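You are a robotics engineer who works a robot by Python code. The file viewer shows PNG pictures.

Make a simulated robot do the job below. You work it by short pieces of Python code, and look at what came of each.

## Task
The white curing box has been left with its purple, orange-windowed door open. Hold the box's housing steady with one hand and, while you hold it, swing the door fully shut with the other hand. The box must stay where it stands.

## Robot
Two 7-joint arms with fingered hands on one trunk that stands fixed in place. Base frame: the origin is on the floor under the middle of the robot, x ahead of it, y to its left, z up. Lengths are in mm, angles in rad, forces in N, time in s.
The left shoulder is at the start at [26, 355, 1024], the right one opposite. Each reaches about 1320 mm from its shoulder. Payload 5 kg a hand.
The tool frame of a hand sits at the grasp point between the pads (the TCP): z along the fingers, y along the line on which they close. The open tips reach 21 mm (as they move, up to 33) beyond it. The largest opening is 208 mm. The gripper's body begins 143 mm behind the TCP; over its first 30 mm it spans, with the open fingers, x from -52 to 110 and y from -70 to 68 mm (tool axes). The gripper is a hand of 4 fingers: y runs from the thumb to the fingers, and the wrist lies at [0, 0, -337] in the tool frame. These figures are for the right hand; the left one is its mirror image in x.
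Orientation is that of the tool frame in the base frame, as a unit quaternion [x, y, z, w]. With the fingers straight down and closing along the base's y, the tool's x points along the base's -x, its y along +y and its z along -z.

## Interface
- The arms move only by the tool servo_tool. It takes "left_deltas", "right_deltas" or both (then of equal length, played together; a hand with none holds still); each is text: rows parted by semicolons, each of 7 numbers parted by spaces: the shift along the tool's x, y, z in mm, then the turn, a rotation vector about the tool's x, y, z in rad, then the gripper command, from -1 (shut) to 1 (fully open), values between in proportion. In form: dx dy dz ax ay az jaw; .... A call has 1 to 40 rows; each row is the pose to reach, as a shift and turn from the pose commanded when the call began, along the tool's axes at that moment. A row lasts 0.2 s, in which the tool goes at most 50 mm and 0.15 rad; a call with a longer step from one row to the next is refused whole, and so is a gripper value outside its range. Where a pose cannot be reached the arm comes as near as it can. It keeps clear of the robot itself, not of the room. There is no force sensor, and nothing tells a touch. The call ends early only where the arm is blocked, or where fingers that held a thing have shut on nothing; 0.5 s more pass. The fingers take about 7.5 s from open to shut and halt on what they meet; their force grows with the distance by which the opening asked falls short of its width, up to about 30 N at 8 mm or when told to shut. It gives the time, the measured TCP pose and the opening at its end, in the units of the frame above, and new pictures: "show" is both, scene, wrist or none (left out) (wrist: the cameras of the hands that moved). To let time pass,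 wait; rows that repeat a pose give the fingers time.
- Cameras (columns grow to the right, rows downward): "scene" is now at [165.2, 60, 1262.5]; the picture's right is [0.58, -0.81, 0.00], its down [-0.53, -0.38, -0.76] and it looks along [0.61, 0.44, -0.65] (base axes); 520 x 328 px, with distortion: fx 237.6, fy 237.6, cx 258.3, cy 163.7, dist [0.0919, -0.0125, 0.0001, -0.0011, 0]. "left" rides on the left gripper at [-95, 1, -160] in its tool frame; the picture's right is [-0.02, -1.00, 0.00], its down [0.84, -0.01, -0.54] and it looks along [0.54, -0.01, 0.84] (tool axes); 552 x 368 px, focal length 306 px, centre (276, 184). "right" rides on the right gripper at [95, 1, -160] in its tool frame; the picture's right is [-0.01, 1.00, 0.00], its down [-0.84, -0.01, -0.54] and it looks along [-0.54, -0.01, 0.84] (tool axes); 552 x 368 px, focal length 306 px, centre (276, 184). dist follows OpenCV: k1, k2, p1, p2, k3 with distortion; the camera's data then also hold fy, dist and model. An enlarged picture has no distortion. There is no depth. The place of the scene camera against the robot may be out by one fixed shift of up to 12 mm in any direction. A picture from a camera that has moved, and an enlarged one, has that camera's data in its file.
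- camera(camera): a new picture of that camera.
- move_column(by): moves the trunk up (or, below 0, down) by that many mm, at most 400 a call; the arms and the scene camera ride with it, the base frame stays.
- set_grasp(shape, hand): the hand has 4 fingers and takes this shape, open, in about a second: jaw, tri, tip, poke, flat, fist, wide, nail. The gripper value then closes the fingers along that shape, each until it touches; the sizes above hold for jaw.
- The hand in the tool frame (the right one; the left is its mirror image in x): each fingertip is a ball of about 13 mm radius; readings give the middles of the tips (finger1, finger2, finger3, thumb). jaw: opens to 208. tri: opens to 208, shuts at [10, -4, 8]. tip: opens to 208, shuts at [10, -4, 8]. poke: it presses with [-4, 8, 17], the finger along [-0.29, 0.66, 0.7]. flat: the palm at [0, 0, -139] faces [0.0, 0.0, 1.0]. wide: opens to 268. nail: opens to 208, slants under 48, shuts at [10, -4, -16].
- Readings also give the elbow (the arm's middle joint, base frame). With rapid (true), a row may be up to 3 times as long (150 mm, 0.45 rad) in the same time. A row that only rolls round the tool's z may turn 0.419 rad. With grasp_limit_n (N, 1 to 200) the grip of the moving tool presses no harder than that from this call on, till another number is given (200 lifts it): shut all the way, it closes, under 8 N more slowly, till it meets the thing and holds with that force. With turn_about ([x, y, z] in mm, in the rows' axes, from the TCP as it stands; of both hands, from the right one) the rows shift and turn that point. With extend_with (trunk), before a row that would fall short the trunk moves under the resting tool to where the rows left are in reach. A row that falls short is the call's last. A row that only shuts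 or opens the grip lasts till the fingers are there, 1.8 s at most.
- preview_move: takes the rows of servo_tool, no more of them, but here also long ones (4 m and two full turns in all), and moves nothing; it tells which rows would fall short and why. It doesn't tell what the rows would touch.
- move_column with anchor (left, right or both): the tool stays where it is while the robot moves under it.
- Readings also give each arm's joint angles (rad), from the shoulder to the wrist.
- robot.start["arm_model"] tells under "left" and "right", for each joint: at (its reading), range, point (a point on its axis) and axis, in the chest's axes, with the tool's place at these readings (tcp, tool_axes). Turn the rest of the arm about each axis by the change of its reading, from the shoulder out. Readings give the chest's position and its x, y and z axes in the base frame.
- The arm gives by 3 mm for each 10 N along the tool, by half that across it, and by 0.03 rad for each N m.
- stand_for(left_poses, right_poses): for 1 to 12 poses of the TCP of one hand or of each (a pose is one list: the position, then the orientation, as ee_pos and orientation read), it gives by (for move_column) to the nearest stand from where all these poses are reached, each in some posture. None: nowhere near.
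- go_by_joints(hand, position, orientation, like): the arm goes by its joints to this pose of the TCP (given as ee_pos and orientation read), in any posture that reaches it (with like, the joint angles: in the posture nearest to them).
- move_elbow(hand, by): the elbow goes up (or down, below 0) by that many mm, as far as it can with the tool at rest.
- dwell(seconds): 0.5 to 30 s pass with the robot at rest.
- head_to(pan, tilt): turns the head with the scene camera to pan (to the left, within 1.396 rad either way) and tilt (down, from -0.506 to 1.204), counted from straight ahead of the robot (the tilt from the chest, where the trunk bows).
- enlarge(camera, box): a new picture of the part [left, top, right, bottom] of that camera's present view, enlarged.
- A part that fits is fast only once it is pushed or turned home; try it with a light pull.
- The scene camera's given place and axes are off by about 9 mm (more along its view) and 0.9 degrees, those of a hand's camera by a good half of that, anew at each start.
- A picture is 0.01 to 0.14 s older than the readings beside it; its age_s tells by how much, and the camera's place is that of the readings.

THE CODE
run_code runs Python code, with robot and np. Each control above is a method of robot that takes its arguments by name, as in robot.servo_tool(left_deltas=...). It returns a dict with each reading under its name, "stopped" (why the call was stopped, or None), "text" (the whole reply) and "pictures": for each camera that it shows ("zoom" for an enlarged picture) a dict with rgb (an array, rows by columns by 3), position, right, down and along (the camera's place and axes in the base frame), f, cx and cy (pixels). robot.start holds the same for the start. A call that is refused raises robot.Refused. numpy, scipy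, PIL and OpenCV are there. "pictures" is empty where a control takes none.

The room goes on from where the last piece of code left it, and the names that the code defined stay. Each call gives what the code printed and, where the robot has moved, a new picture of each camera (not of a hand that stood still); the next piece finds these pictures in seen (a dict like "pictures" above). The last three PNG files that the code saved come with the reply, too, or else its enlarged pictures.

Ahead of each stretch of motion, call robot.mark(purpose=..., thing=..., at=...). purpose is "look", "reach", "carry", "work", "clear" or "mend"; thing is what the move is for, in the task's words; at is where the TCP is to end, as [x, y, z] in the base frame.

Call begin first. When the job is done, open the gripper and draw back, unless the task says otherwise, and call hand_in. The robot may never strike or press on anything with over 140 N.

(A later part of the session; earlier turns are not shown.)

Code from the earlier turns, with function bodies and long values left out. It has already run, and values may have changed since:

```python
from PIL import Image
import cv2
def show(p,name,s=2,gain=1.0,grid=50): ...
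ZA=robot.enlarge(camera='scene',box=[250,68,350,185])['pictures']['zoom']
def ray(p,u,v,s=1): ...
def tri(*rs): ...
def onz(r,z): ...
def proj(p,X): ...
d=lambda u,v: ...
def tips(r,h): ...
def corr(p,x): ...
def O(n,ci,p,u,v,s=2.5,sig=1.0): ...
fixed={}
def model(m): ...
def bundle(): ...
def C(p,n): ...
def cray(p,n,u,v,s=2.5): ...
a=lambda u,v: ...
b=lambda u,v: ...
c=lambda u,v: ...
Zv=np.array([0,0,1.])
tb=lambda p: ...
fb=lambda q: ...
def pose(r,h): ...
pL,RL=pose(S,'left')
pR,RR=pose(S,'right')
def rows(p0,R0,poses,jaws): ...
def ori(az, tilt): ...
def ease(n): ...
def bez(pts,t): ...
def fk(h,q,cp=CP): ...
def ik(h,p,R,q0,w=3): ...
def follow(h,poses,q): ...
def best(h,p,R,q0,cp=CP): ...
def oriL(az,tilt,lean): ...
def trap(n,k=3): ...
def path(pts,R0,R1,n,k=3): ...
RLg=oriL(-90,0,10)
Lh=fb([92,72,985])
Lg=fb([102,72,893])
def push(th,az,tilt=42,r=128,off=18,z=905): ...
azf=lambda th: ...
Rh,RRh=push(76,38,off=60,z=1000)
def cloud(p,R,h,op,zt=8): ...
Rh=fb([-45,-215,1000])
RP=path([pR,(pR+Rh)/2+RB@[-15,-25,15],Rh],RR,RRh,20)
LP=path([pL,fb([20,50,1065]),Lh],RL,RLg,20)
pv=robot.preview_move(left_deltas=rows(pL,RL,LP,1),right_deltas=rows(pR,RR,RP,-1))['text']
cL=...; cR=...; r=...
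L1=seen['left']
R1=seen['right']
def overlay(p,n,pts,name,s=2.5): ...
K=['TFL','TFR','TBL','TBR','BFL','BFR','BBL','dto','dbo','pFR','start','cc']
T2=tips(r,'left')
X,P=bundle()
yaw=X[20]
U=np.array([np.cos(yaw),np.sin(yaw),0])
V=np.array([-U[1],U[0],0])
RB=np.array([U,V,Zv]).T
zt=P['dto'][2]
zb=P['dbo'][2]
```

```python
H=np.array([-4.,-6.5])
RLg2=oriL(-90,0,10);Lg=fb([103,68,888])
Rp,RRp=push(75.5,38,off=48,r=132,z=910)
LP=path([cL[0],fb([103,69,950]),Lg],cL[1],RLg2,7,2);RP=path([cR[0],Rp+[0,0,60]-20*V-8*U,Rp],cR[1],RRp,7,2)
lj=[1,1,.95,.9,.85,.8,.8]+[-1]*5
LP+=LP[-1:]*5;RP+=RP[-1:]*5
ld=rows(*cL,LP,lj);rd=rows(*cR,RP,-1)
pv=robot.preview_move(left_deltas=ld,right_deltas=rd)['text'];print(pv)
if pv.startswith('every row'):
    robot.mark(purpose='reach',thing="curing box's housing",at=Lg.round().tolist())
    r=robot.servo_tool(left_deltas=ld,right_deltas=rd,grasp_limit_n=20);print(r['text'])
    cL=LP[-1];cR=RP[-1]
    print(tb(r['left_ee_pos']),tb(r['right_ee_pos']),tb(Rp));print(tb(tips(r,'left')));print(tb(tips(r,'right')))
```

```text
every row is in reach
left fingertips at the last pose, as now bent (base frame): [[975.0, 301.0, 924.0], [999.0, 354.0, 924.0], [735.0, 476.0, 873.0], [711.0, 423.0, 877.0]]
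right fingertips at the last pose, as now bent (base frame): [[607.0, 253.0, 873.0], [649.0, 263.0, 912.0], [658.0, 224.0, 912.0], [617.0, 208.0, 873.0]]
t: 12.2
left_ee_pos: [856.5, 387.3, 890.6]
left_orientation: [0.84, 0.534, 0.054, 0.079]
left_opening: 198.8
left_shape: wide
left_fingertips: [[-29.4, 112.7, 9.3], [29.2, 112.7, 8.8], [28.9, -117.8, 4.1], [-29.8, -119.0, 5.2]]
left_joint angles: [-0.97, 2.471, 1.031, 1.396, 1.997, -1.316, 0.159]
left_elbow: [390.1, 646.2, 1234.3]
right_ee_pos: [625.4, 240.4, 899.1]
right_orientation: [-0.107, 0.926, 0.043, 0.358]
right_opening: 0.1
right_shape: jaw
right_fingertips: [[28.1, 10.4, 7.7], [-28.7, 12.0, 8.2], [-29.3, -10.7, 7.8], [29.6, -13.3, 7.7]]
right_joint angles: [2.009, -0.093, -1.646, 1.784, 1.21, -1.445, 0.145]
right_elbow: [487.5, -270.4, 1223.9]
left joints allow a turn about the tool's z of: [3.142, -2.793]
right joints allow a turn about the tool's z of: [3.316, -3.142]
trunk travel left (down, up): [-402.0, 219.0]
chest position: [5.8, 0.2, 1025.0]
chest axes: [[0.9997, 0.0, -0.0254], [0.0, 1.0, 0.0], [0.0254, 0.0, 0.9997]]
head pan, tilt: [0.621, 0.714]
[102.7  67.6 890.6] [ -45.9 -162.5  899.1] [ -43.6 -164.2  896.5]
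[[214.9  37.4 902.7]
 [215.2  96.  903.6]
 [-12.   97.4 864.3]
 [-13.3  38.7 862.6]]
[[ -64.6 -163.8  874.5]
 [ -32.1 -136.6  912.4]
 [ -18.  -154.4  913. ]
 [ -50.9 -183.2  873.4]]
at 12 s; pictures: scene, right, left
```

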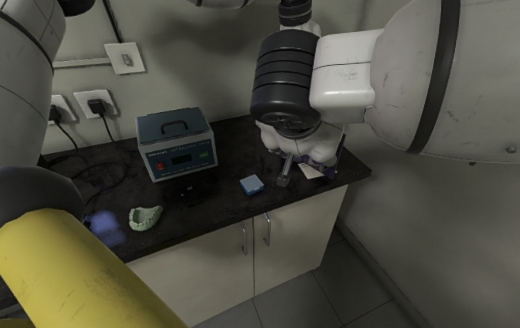

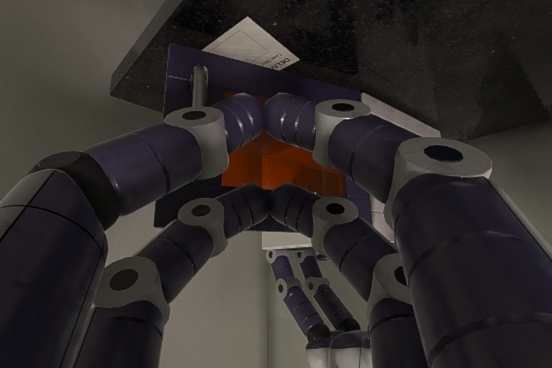

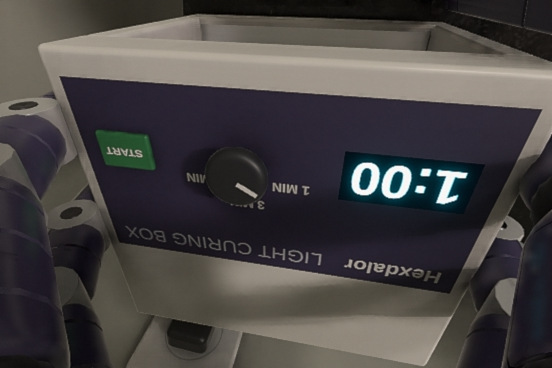

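```python
L2=seen['left']
for n,uv in dict(pFR=(61,77),pFL=(541,109),pBR=(122,242),pBL=(451,294)).items():
    print(n,tb(onz(cray(L2,'left',*uv,1),P[n][2])),tb(P[n]))
moved=np.linalg.norm(onz(cray(L2,'left',61,77,1),P['pFR'][2])-P['pFR'])
azf=lambda th:85-(85-38)*th/75.5
SW=[push(75.5,38,off=o,r=132,z=909) for o in (42,32,22)]
ths=[72.5,68,62.5,56.5,50.5,44.5,38.5,32.5,26.5,21,16,11.5,7.5,4.5,2.2,.8,0]
SW+=[push(th,azf(th),off=17.5,r=132,z=908) for th in ths]
rd=rows(*cR,SW,-1)
pv=robot.preview_move(right_deltas=rd)['text'];print(pv,moved)
if pv.startswith('every row') and moved<6:
    robot.mark(purpose='work',thing="curing box's door",at=SW[-1][0].round().tolist())
    r=robot.servo_tool(right_deltas=rd);print(r['text']);cR=SW[-1]
    print(tb(r['right_ee_pos']),tb(cR[0]));print(tb(tips(r,'left')));print(tb(tips(r,'right')))
    L3=robot.camera(camera='left')['pictures']['left'];show(L3,'a.png',2.5,1.4)
```

```text
pFR [190.9  11.4 930.8] [191.8  11.7 930.8]
pFL [  4.9  11.5 931.1] [  7.3  12.4 931.1]
pBR [190.1 108.4 930.7] [192.4 107.9 930.7]
pBL [  4.2 108.4 931.3] [  7.9 107.4 931.3]
every row is in reach
right fingertips at the last pose, as now bent (base frame): [[811.0, 260.0, 871.0], [831.0, 298.0, 910.0], [851.0, 287.0, 910.0], [831.0, 249.0, 871.0]] 0.9358718922043339
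t: 16.5
left_ee_pos: [856.8, 387.1, 890.9]
left_orientation: [0.84, 0.534, 0.053, 0.08]
left_opening: 198.5
left_shape: wide
left_fingertips: [[-28.9, 111.2, 8.9], [29.4, 111.3, 9.0], [28.9, -117.8, 4.1], [-29.8, -119.0, 5.2]]
left_joint angles: [-0.972, 2.471, 1.031, 1.396, 1.997, -1.316, 0.159]
left_elbow: [390.1, 646.2, 1234.3]
right_ee_pos: [826.0, 267.0, 896.2]
right_orientation: [-0.471, 0.807, 0.181, 0.308]
right_opening: 1.2
right_shape: jaw
right_fingertips: [[29.0, 9.7, 8.2], [-29.3, 11.3, 6.7], [-29.3, -10.7, 7.8], [28.7, -14.5, 8.5]]
right_joint angles: [1.765, 0.082, -1.559, 1.318, 1.573, -0.923, -1.337]
right_elbow: [527.8, -360.4, 1110.9]
right joints allow a turn about the tool's z of: [4.363, -1.571]
trunk travel left (down, up): [-402.0, 219.0]
chest position: [5.6, 0.1, 1025.6]
chest axes: [[0.9997, -0.0004, -0.0249], [0.0004, 1.0, 0.0001], [0.0249, -0.0002, 0.9997]]
head pan, tilt: [0.621, 0.714]
[125.3 -54.5 896.2] [125.7 -51.9 894.5]
[[213.7  37.8 903.3]
 [214.2  96.1 903.4]
 [-11.6  97.3 864.5]
 [-13.   38.6 863. ]]
[[114.2 -69.7 870.8]
 [116.2 -27.3 910.8]
 [138.2 -28.4 909.9]
 [138.4 -71.3 870.7]]
at 16 s; pictures: scene, right, a.png
```

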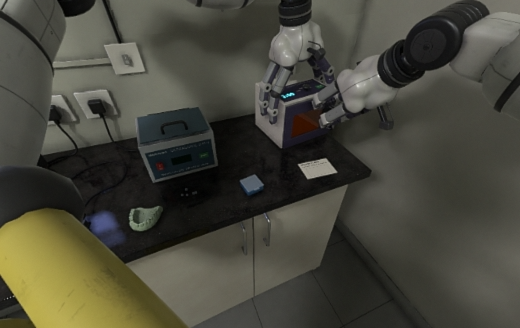

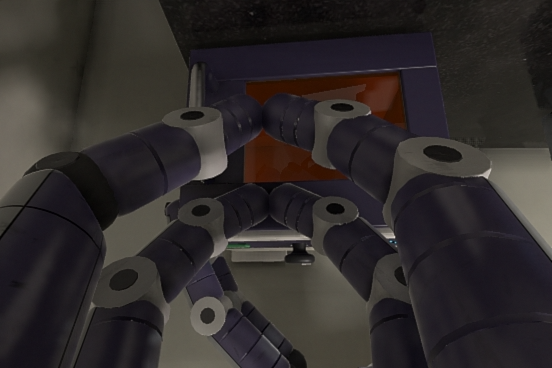

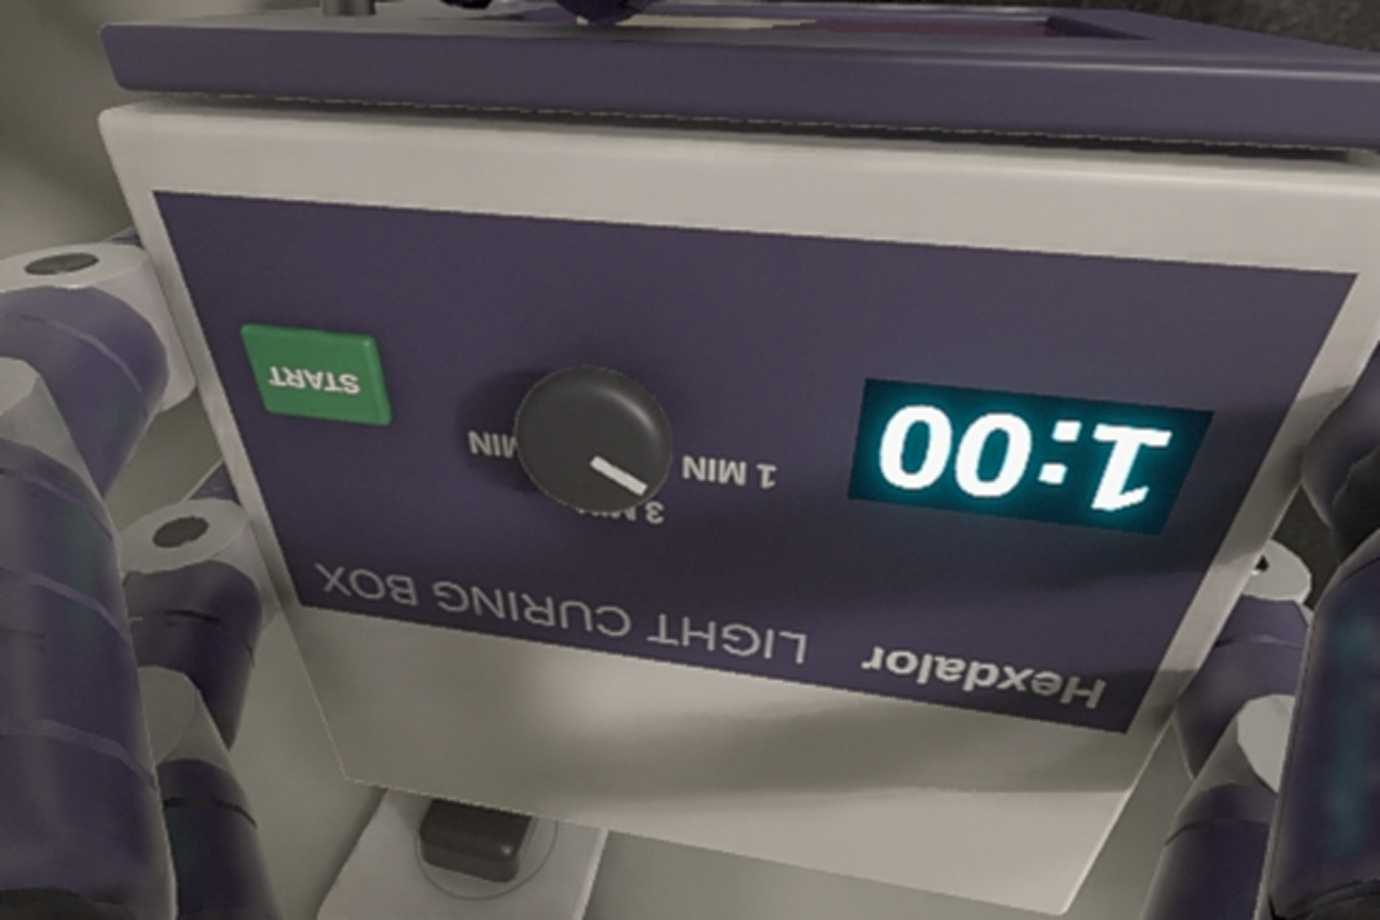

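```python
def edge(p,cols,lo,hi,sign):
    g=p['rgb'].astype(float);f=(g[...,2]-g[...,1])/(g.sum(2)+10)
    out=[]
    for u in cols:
        a0,a1=int(lo(u)),int(hi(u));col=f[a0:a1,u-2:u+3].mean(1);dd=sign*np.diff(col);i=dd.argmax()
        w=np.clip(dd[max(i-1,0):i+2],0,None);out.append((u,a0+.5+(w*np.arange(max(i-1,0),max(i-1,0)+len(w))).sum()/w.sum()))
    return out
def doorangle(p):
    e1=edge(p,range(60,540,20),lambda u:35+(u-49)*.0485-7,lambda u:35+(u-49)*.0485+8,-1)
    e2=edge(p,range(70,530,20),lambda u:76+(u-61)*.07-7,lambda u:76+(u-61)*.07+8,1)
    for nm,e,z in (('door inner edge',e1,926),('panel edge',e2,931)):
        q=np.array([tb(onz(cray(p,'left',u,v,1),z)) for u,v in e]);k=np.polyfit(q[:,0],q[:,1],1)
        print(nm,'deg',np.degrees(k[0]).round(2),'v0',k[1].round(1),'v200',np.polyval(k,200).round(1),'rms',np.std(q[:,1]-np.polyval(k,q[:,0])).round(2))
doorangle(L3)
print('outer',tb(onz(cray(L3,'left',103,26),926)),tb(onz(cray(L3,'left',1380,68),926)))
show(robot.enlarge(camera='left',box=[20,0,300,100])['pictures']['zoom'],'a.png',2,1.5)
show(robot.enlarge(camera='scene',box=[250,70,350,160])['pictures']['zoom'],'b.png',2,1.4)
```

```text
door inner edge deg -0.29 v0 -3.5 v200 -4.5 rms 0.34
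panel edge deg -0.12 v0 11.7 v200 11.3 rms 0.08
outer [194.8 -13.4 926. ] [ 10.3 -12.8 926. ]
at 16 s; pictures: a.png, b.png
```

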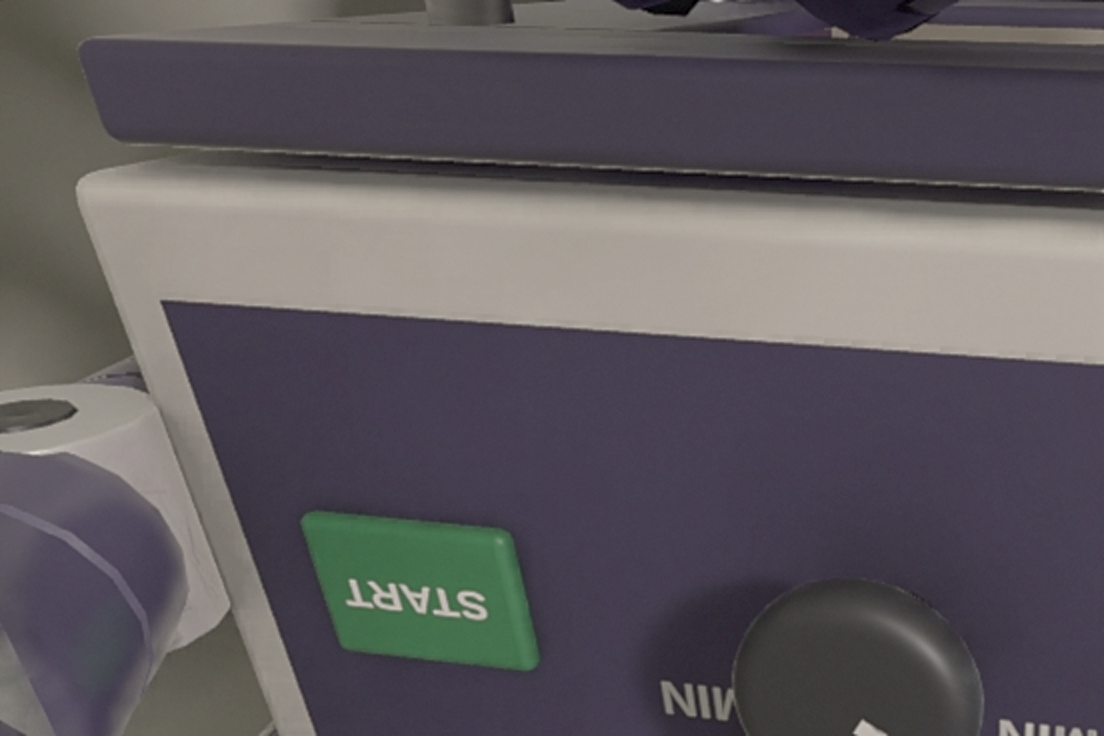

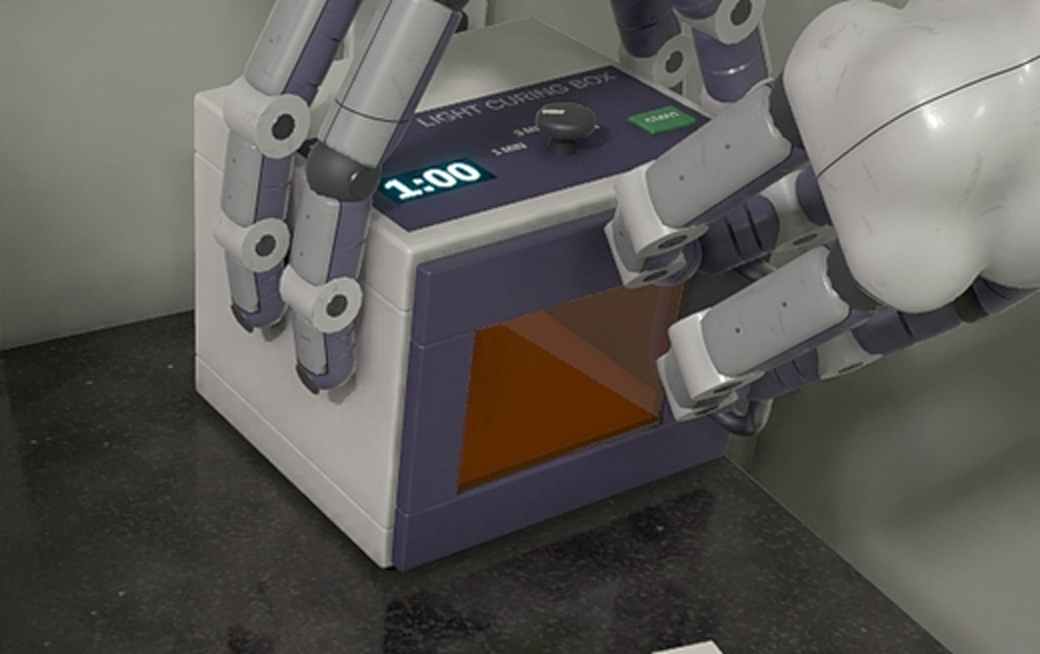

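```python
PR=[(cR[0]+V*d_,cR[1]) for d_ in (1.5,2.5)]
robot.mark(purpose='work',thing="curing box's door",at=PR[-1][0].round().tolist())
r=robot.servo_tool(right_deltas=rows(*cR,PR,-1));cR=PR[-1]
print(r['stopped'],tb(r['right_ee_pos']),tb(cR[0]),r['left_opening']);print(tb(tips(r,'left')));print(tb(tips(r,'right')))
L4=robot.camera(camera='left')['pictures']['left'];show(L4,'a.png',2.5,1.4);doorangle(L4)
```

```text
None [125.5 -52.9 896.3] [125.7 -49.4 894.5] 198.5
[[214.6  38.3 903.5]
 [214.8  96.6 903.6]
 [-10.9  96.8 864.2]
 [-12.   38.1 862.8]]
[[114.5 -68.2 870.9]
 [117.9 -26.2 909.8]
 [139.8 -26.8 909.4]
 [136.5 -70.2 871.5]]
door inner edge deg -0.17 v0 -2.8 v200 -3.4 rms 0.32
panel edge deg 0.06 v0 12.3 v200 12.5 rms 0.06
at 17 s; pictures: scene, a.png
```

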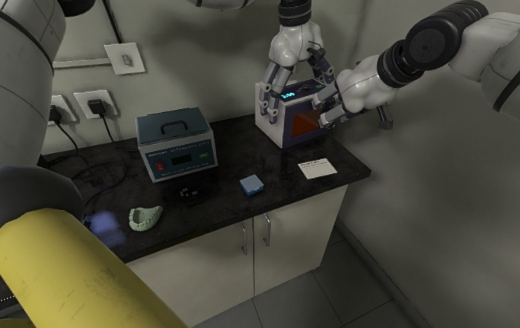

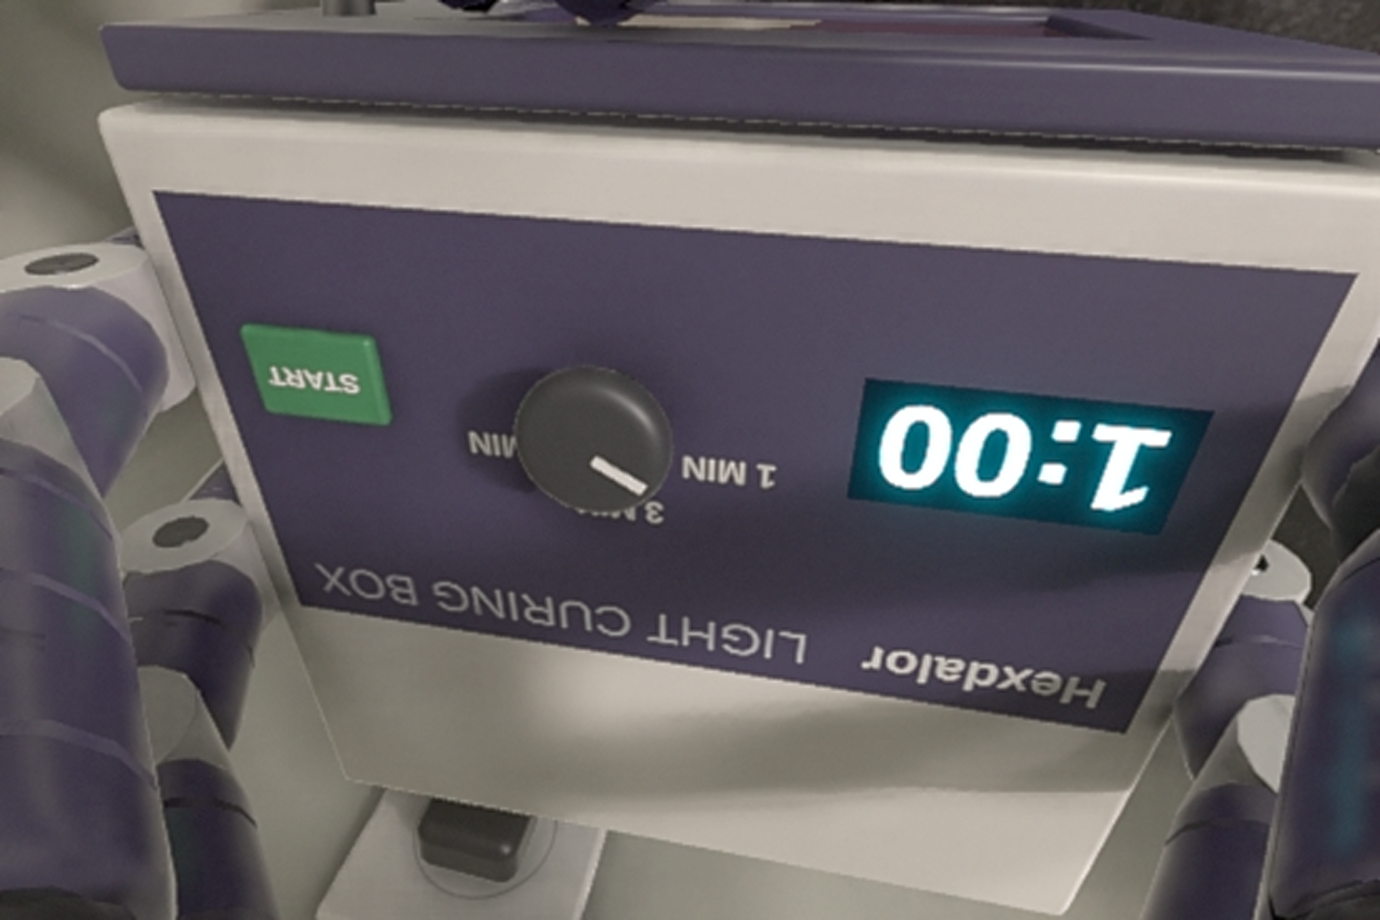

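```python
Re=cR[0]-150*V-25*U+80*Zv
RP=path([cR[0],cR[0]-70*V+20*Zv,Re],cR[1],cR[1],7,2)
rd=rows(*cR,RP,[-1,-1,1,1,1,1,1])
pv=robot.preview_move(right_deltas=rd)['text'];print(pv)
if pv.startswith('every row'):
    robot.mark(purpose='clear',thing="curing box's door",at=Re.round().tolist())
    r=robot.servo_tool(right_deltas=rd);cR=RP[-1];print(r['stopped'],tb(r['right_ee_pos']),r['right_elbow'],r['left_opening'],r['right_opening'])
    L5=robot.camera(camera='left')['pictures']['left'];show(L5,'a.png',2.5,1.4);doorangle(L5)
Le=fb([45,55,1050])
LP=[cL]*2+path([cL[0],cL[0]+120*Zv,Le],cL[1],cL[1],7,2)
print(robot.preview_move(left_deltas=rows(*cL,LP,1))['text'])
```

```text
every row is in reach
right fingertips at the last pose, as now bent (base frame): [[728.0, 136.0, 951.0], [748.0, 173.0, 990.0], [767.0, 163.0, 989.0], [747.0, 125.0, 951.0]]
None [ 101.  -199.9  976.4] [498.8, -500.5, 1160.7] 198.7 207.8
door inner edge deg -0.02 v0 -3.1 v200 -3.2 rms 0.08
panel edge deg 0.08 v0 12.3 v200 12.5 rms 0.06
every row is in reach
left fingertips at the last pose, as now bent (base frame): [[887.0, 328.0, 1060.0], [911.0, 380.0, 1060.0], [706.0, 475.0, 1024.0], [681.0, 422.0, 1024.0]]
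at 19 s; pictures: scene, right, a.png
```

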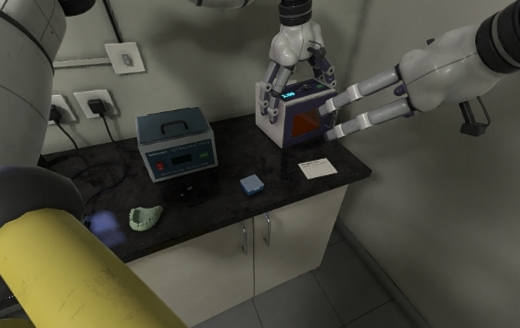

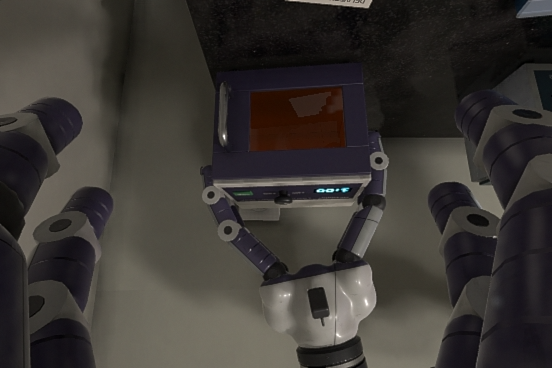

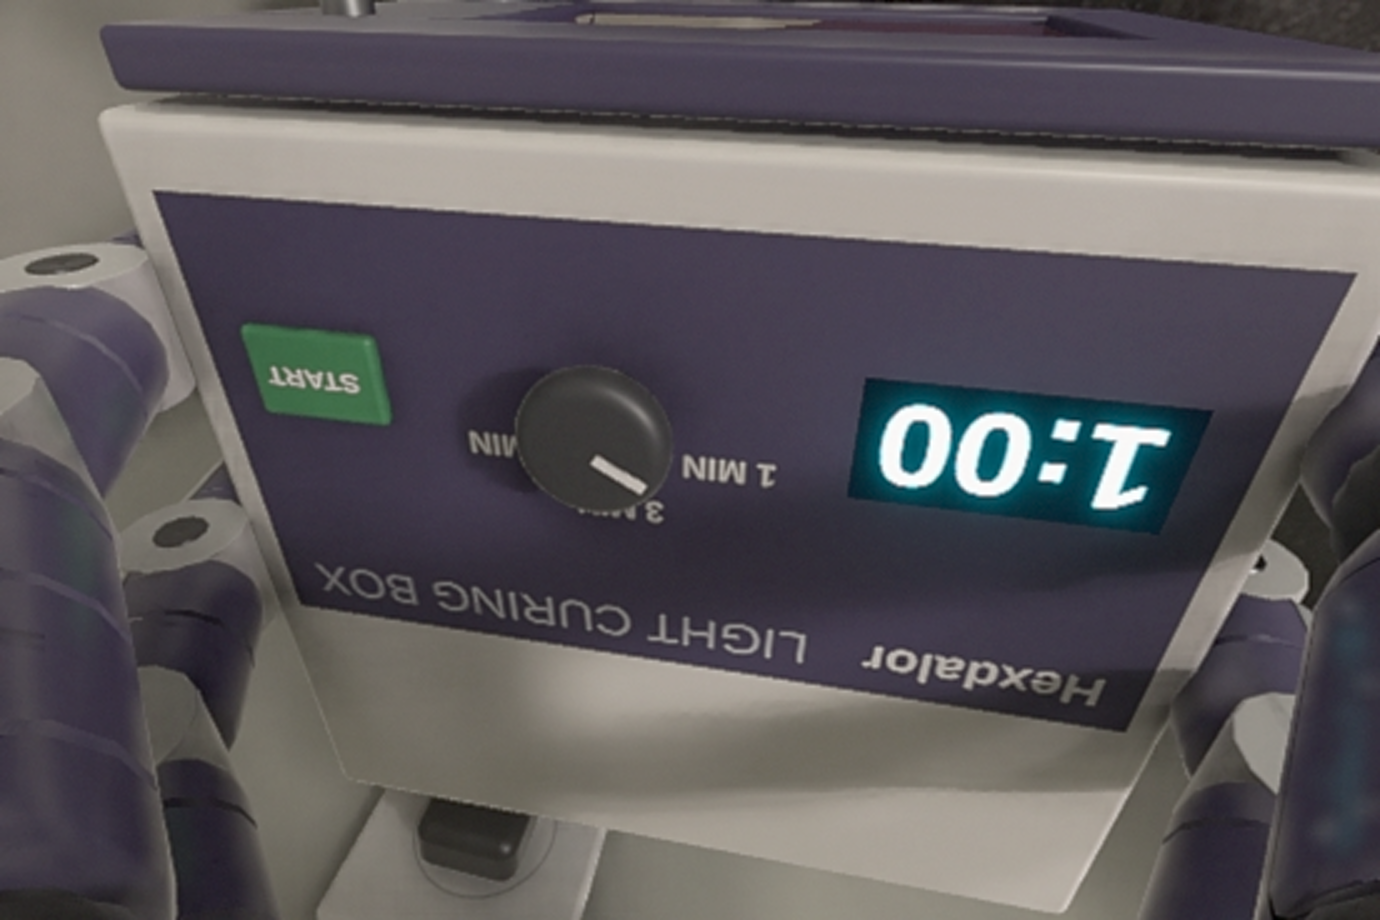

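```python
Le=fb([45,55,1070])
LP=[cL]+path([cL[0],cL[0]+130*Zv,Le],cL[1],cL[1],7,2)
ld=rows(*cL,LP,1);pv=robot.preview_move(left_deltas=ld)['text'];print(pv)
if pv.startswith('every row'):
    robot.mark(purpose='clear',thing="curing box's housing",at=Le.round().tolist())
    r=robot.servo_tool(left_deltas=ld);cL=LP[-1];print(r['stopped'],tb(r['left_ee_pos']),r['left_opening'])
    ZZ=robot.enlarge(camera='scene',box=[250,68,350,185])['pictures']['zoom']
    overlay(ZZ,'scene',[P[k] for k in ['TFL','TFR','TBL','TBR','BFL','BBL','cc','card1','b1']],'a.png')
```

```text
every row is in reach
left fingertips at the last pose, as now bent (base frame): [[887.0, 328.0, 1080.0], [911.0, 380.0, 1080.0], [706.0, 475.0, 1044.0], [681.0, 422.0, 1044.0]]
None [  45.6   55.1 1071.5] 266.7
at 22 s; pictures: scene, left, a.png
```

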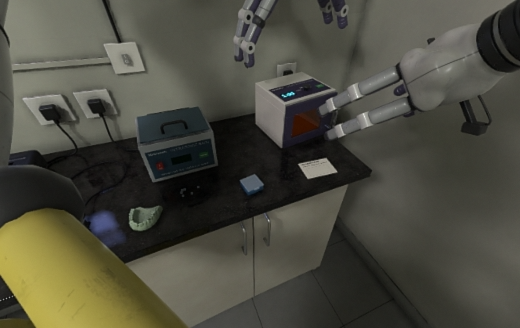

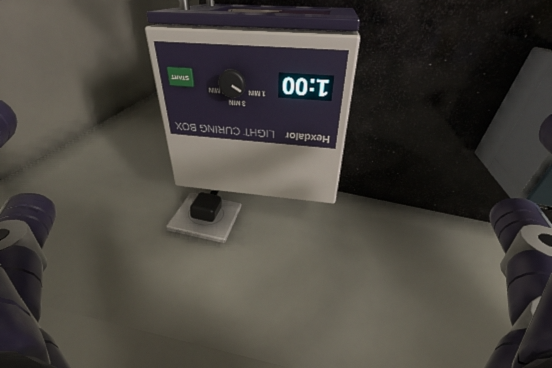

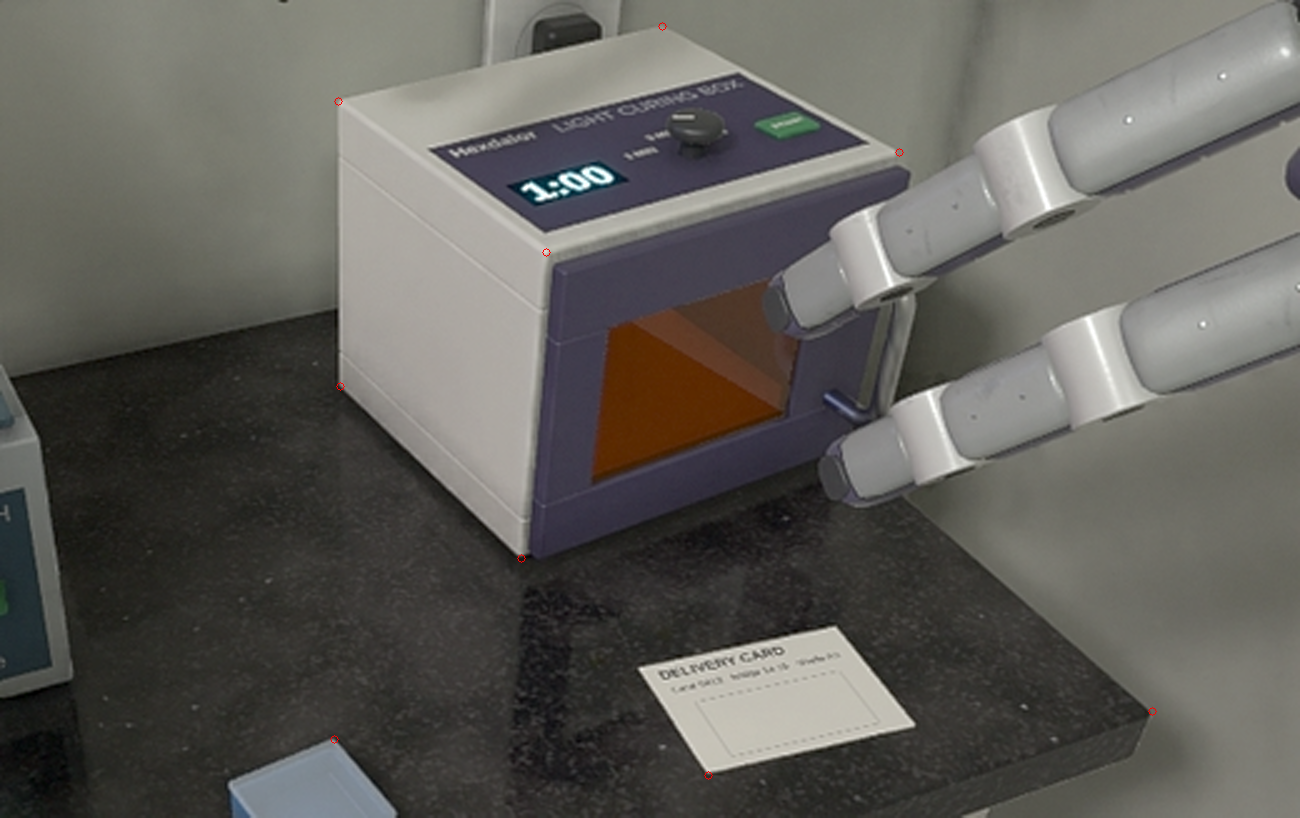

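Request:
hand_in()

```text
Handed in.
```

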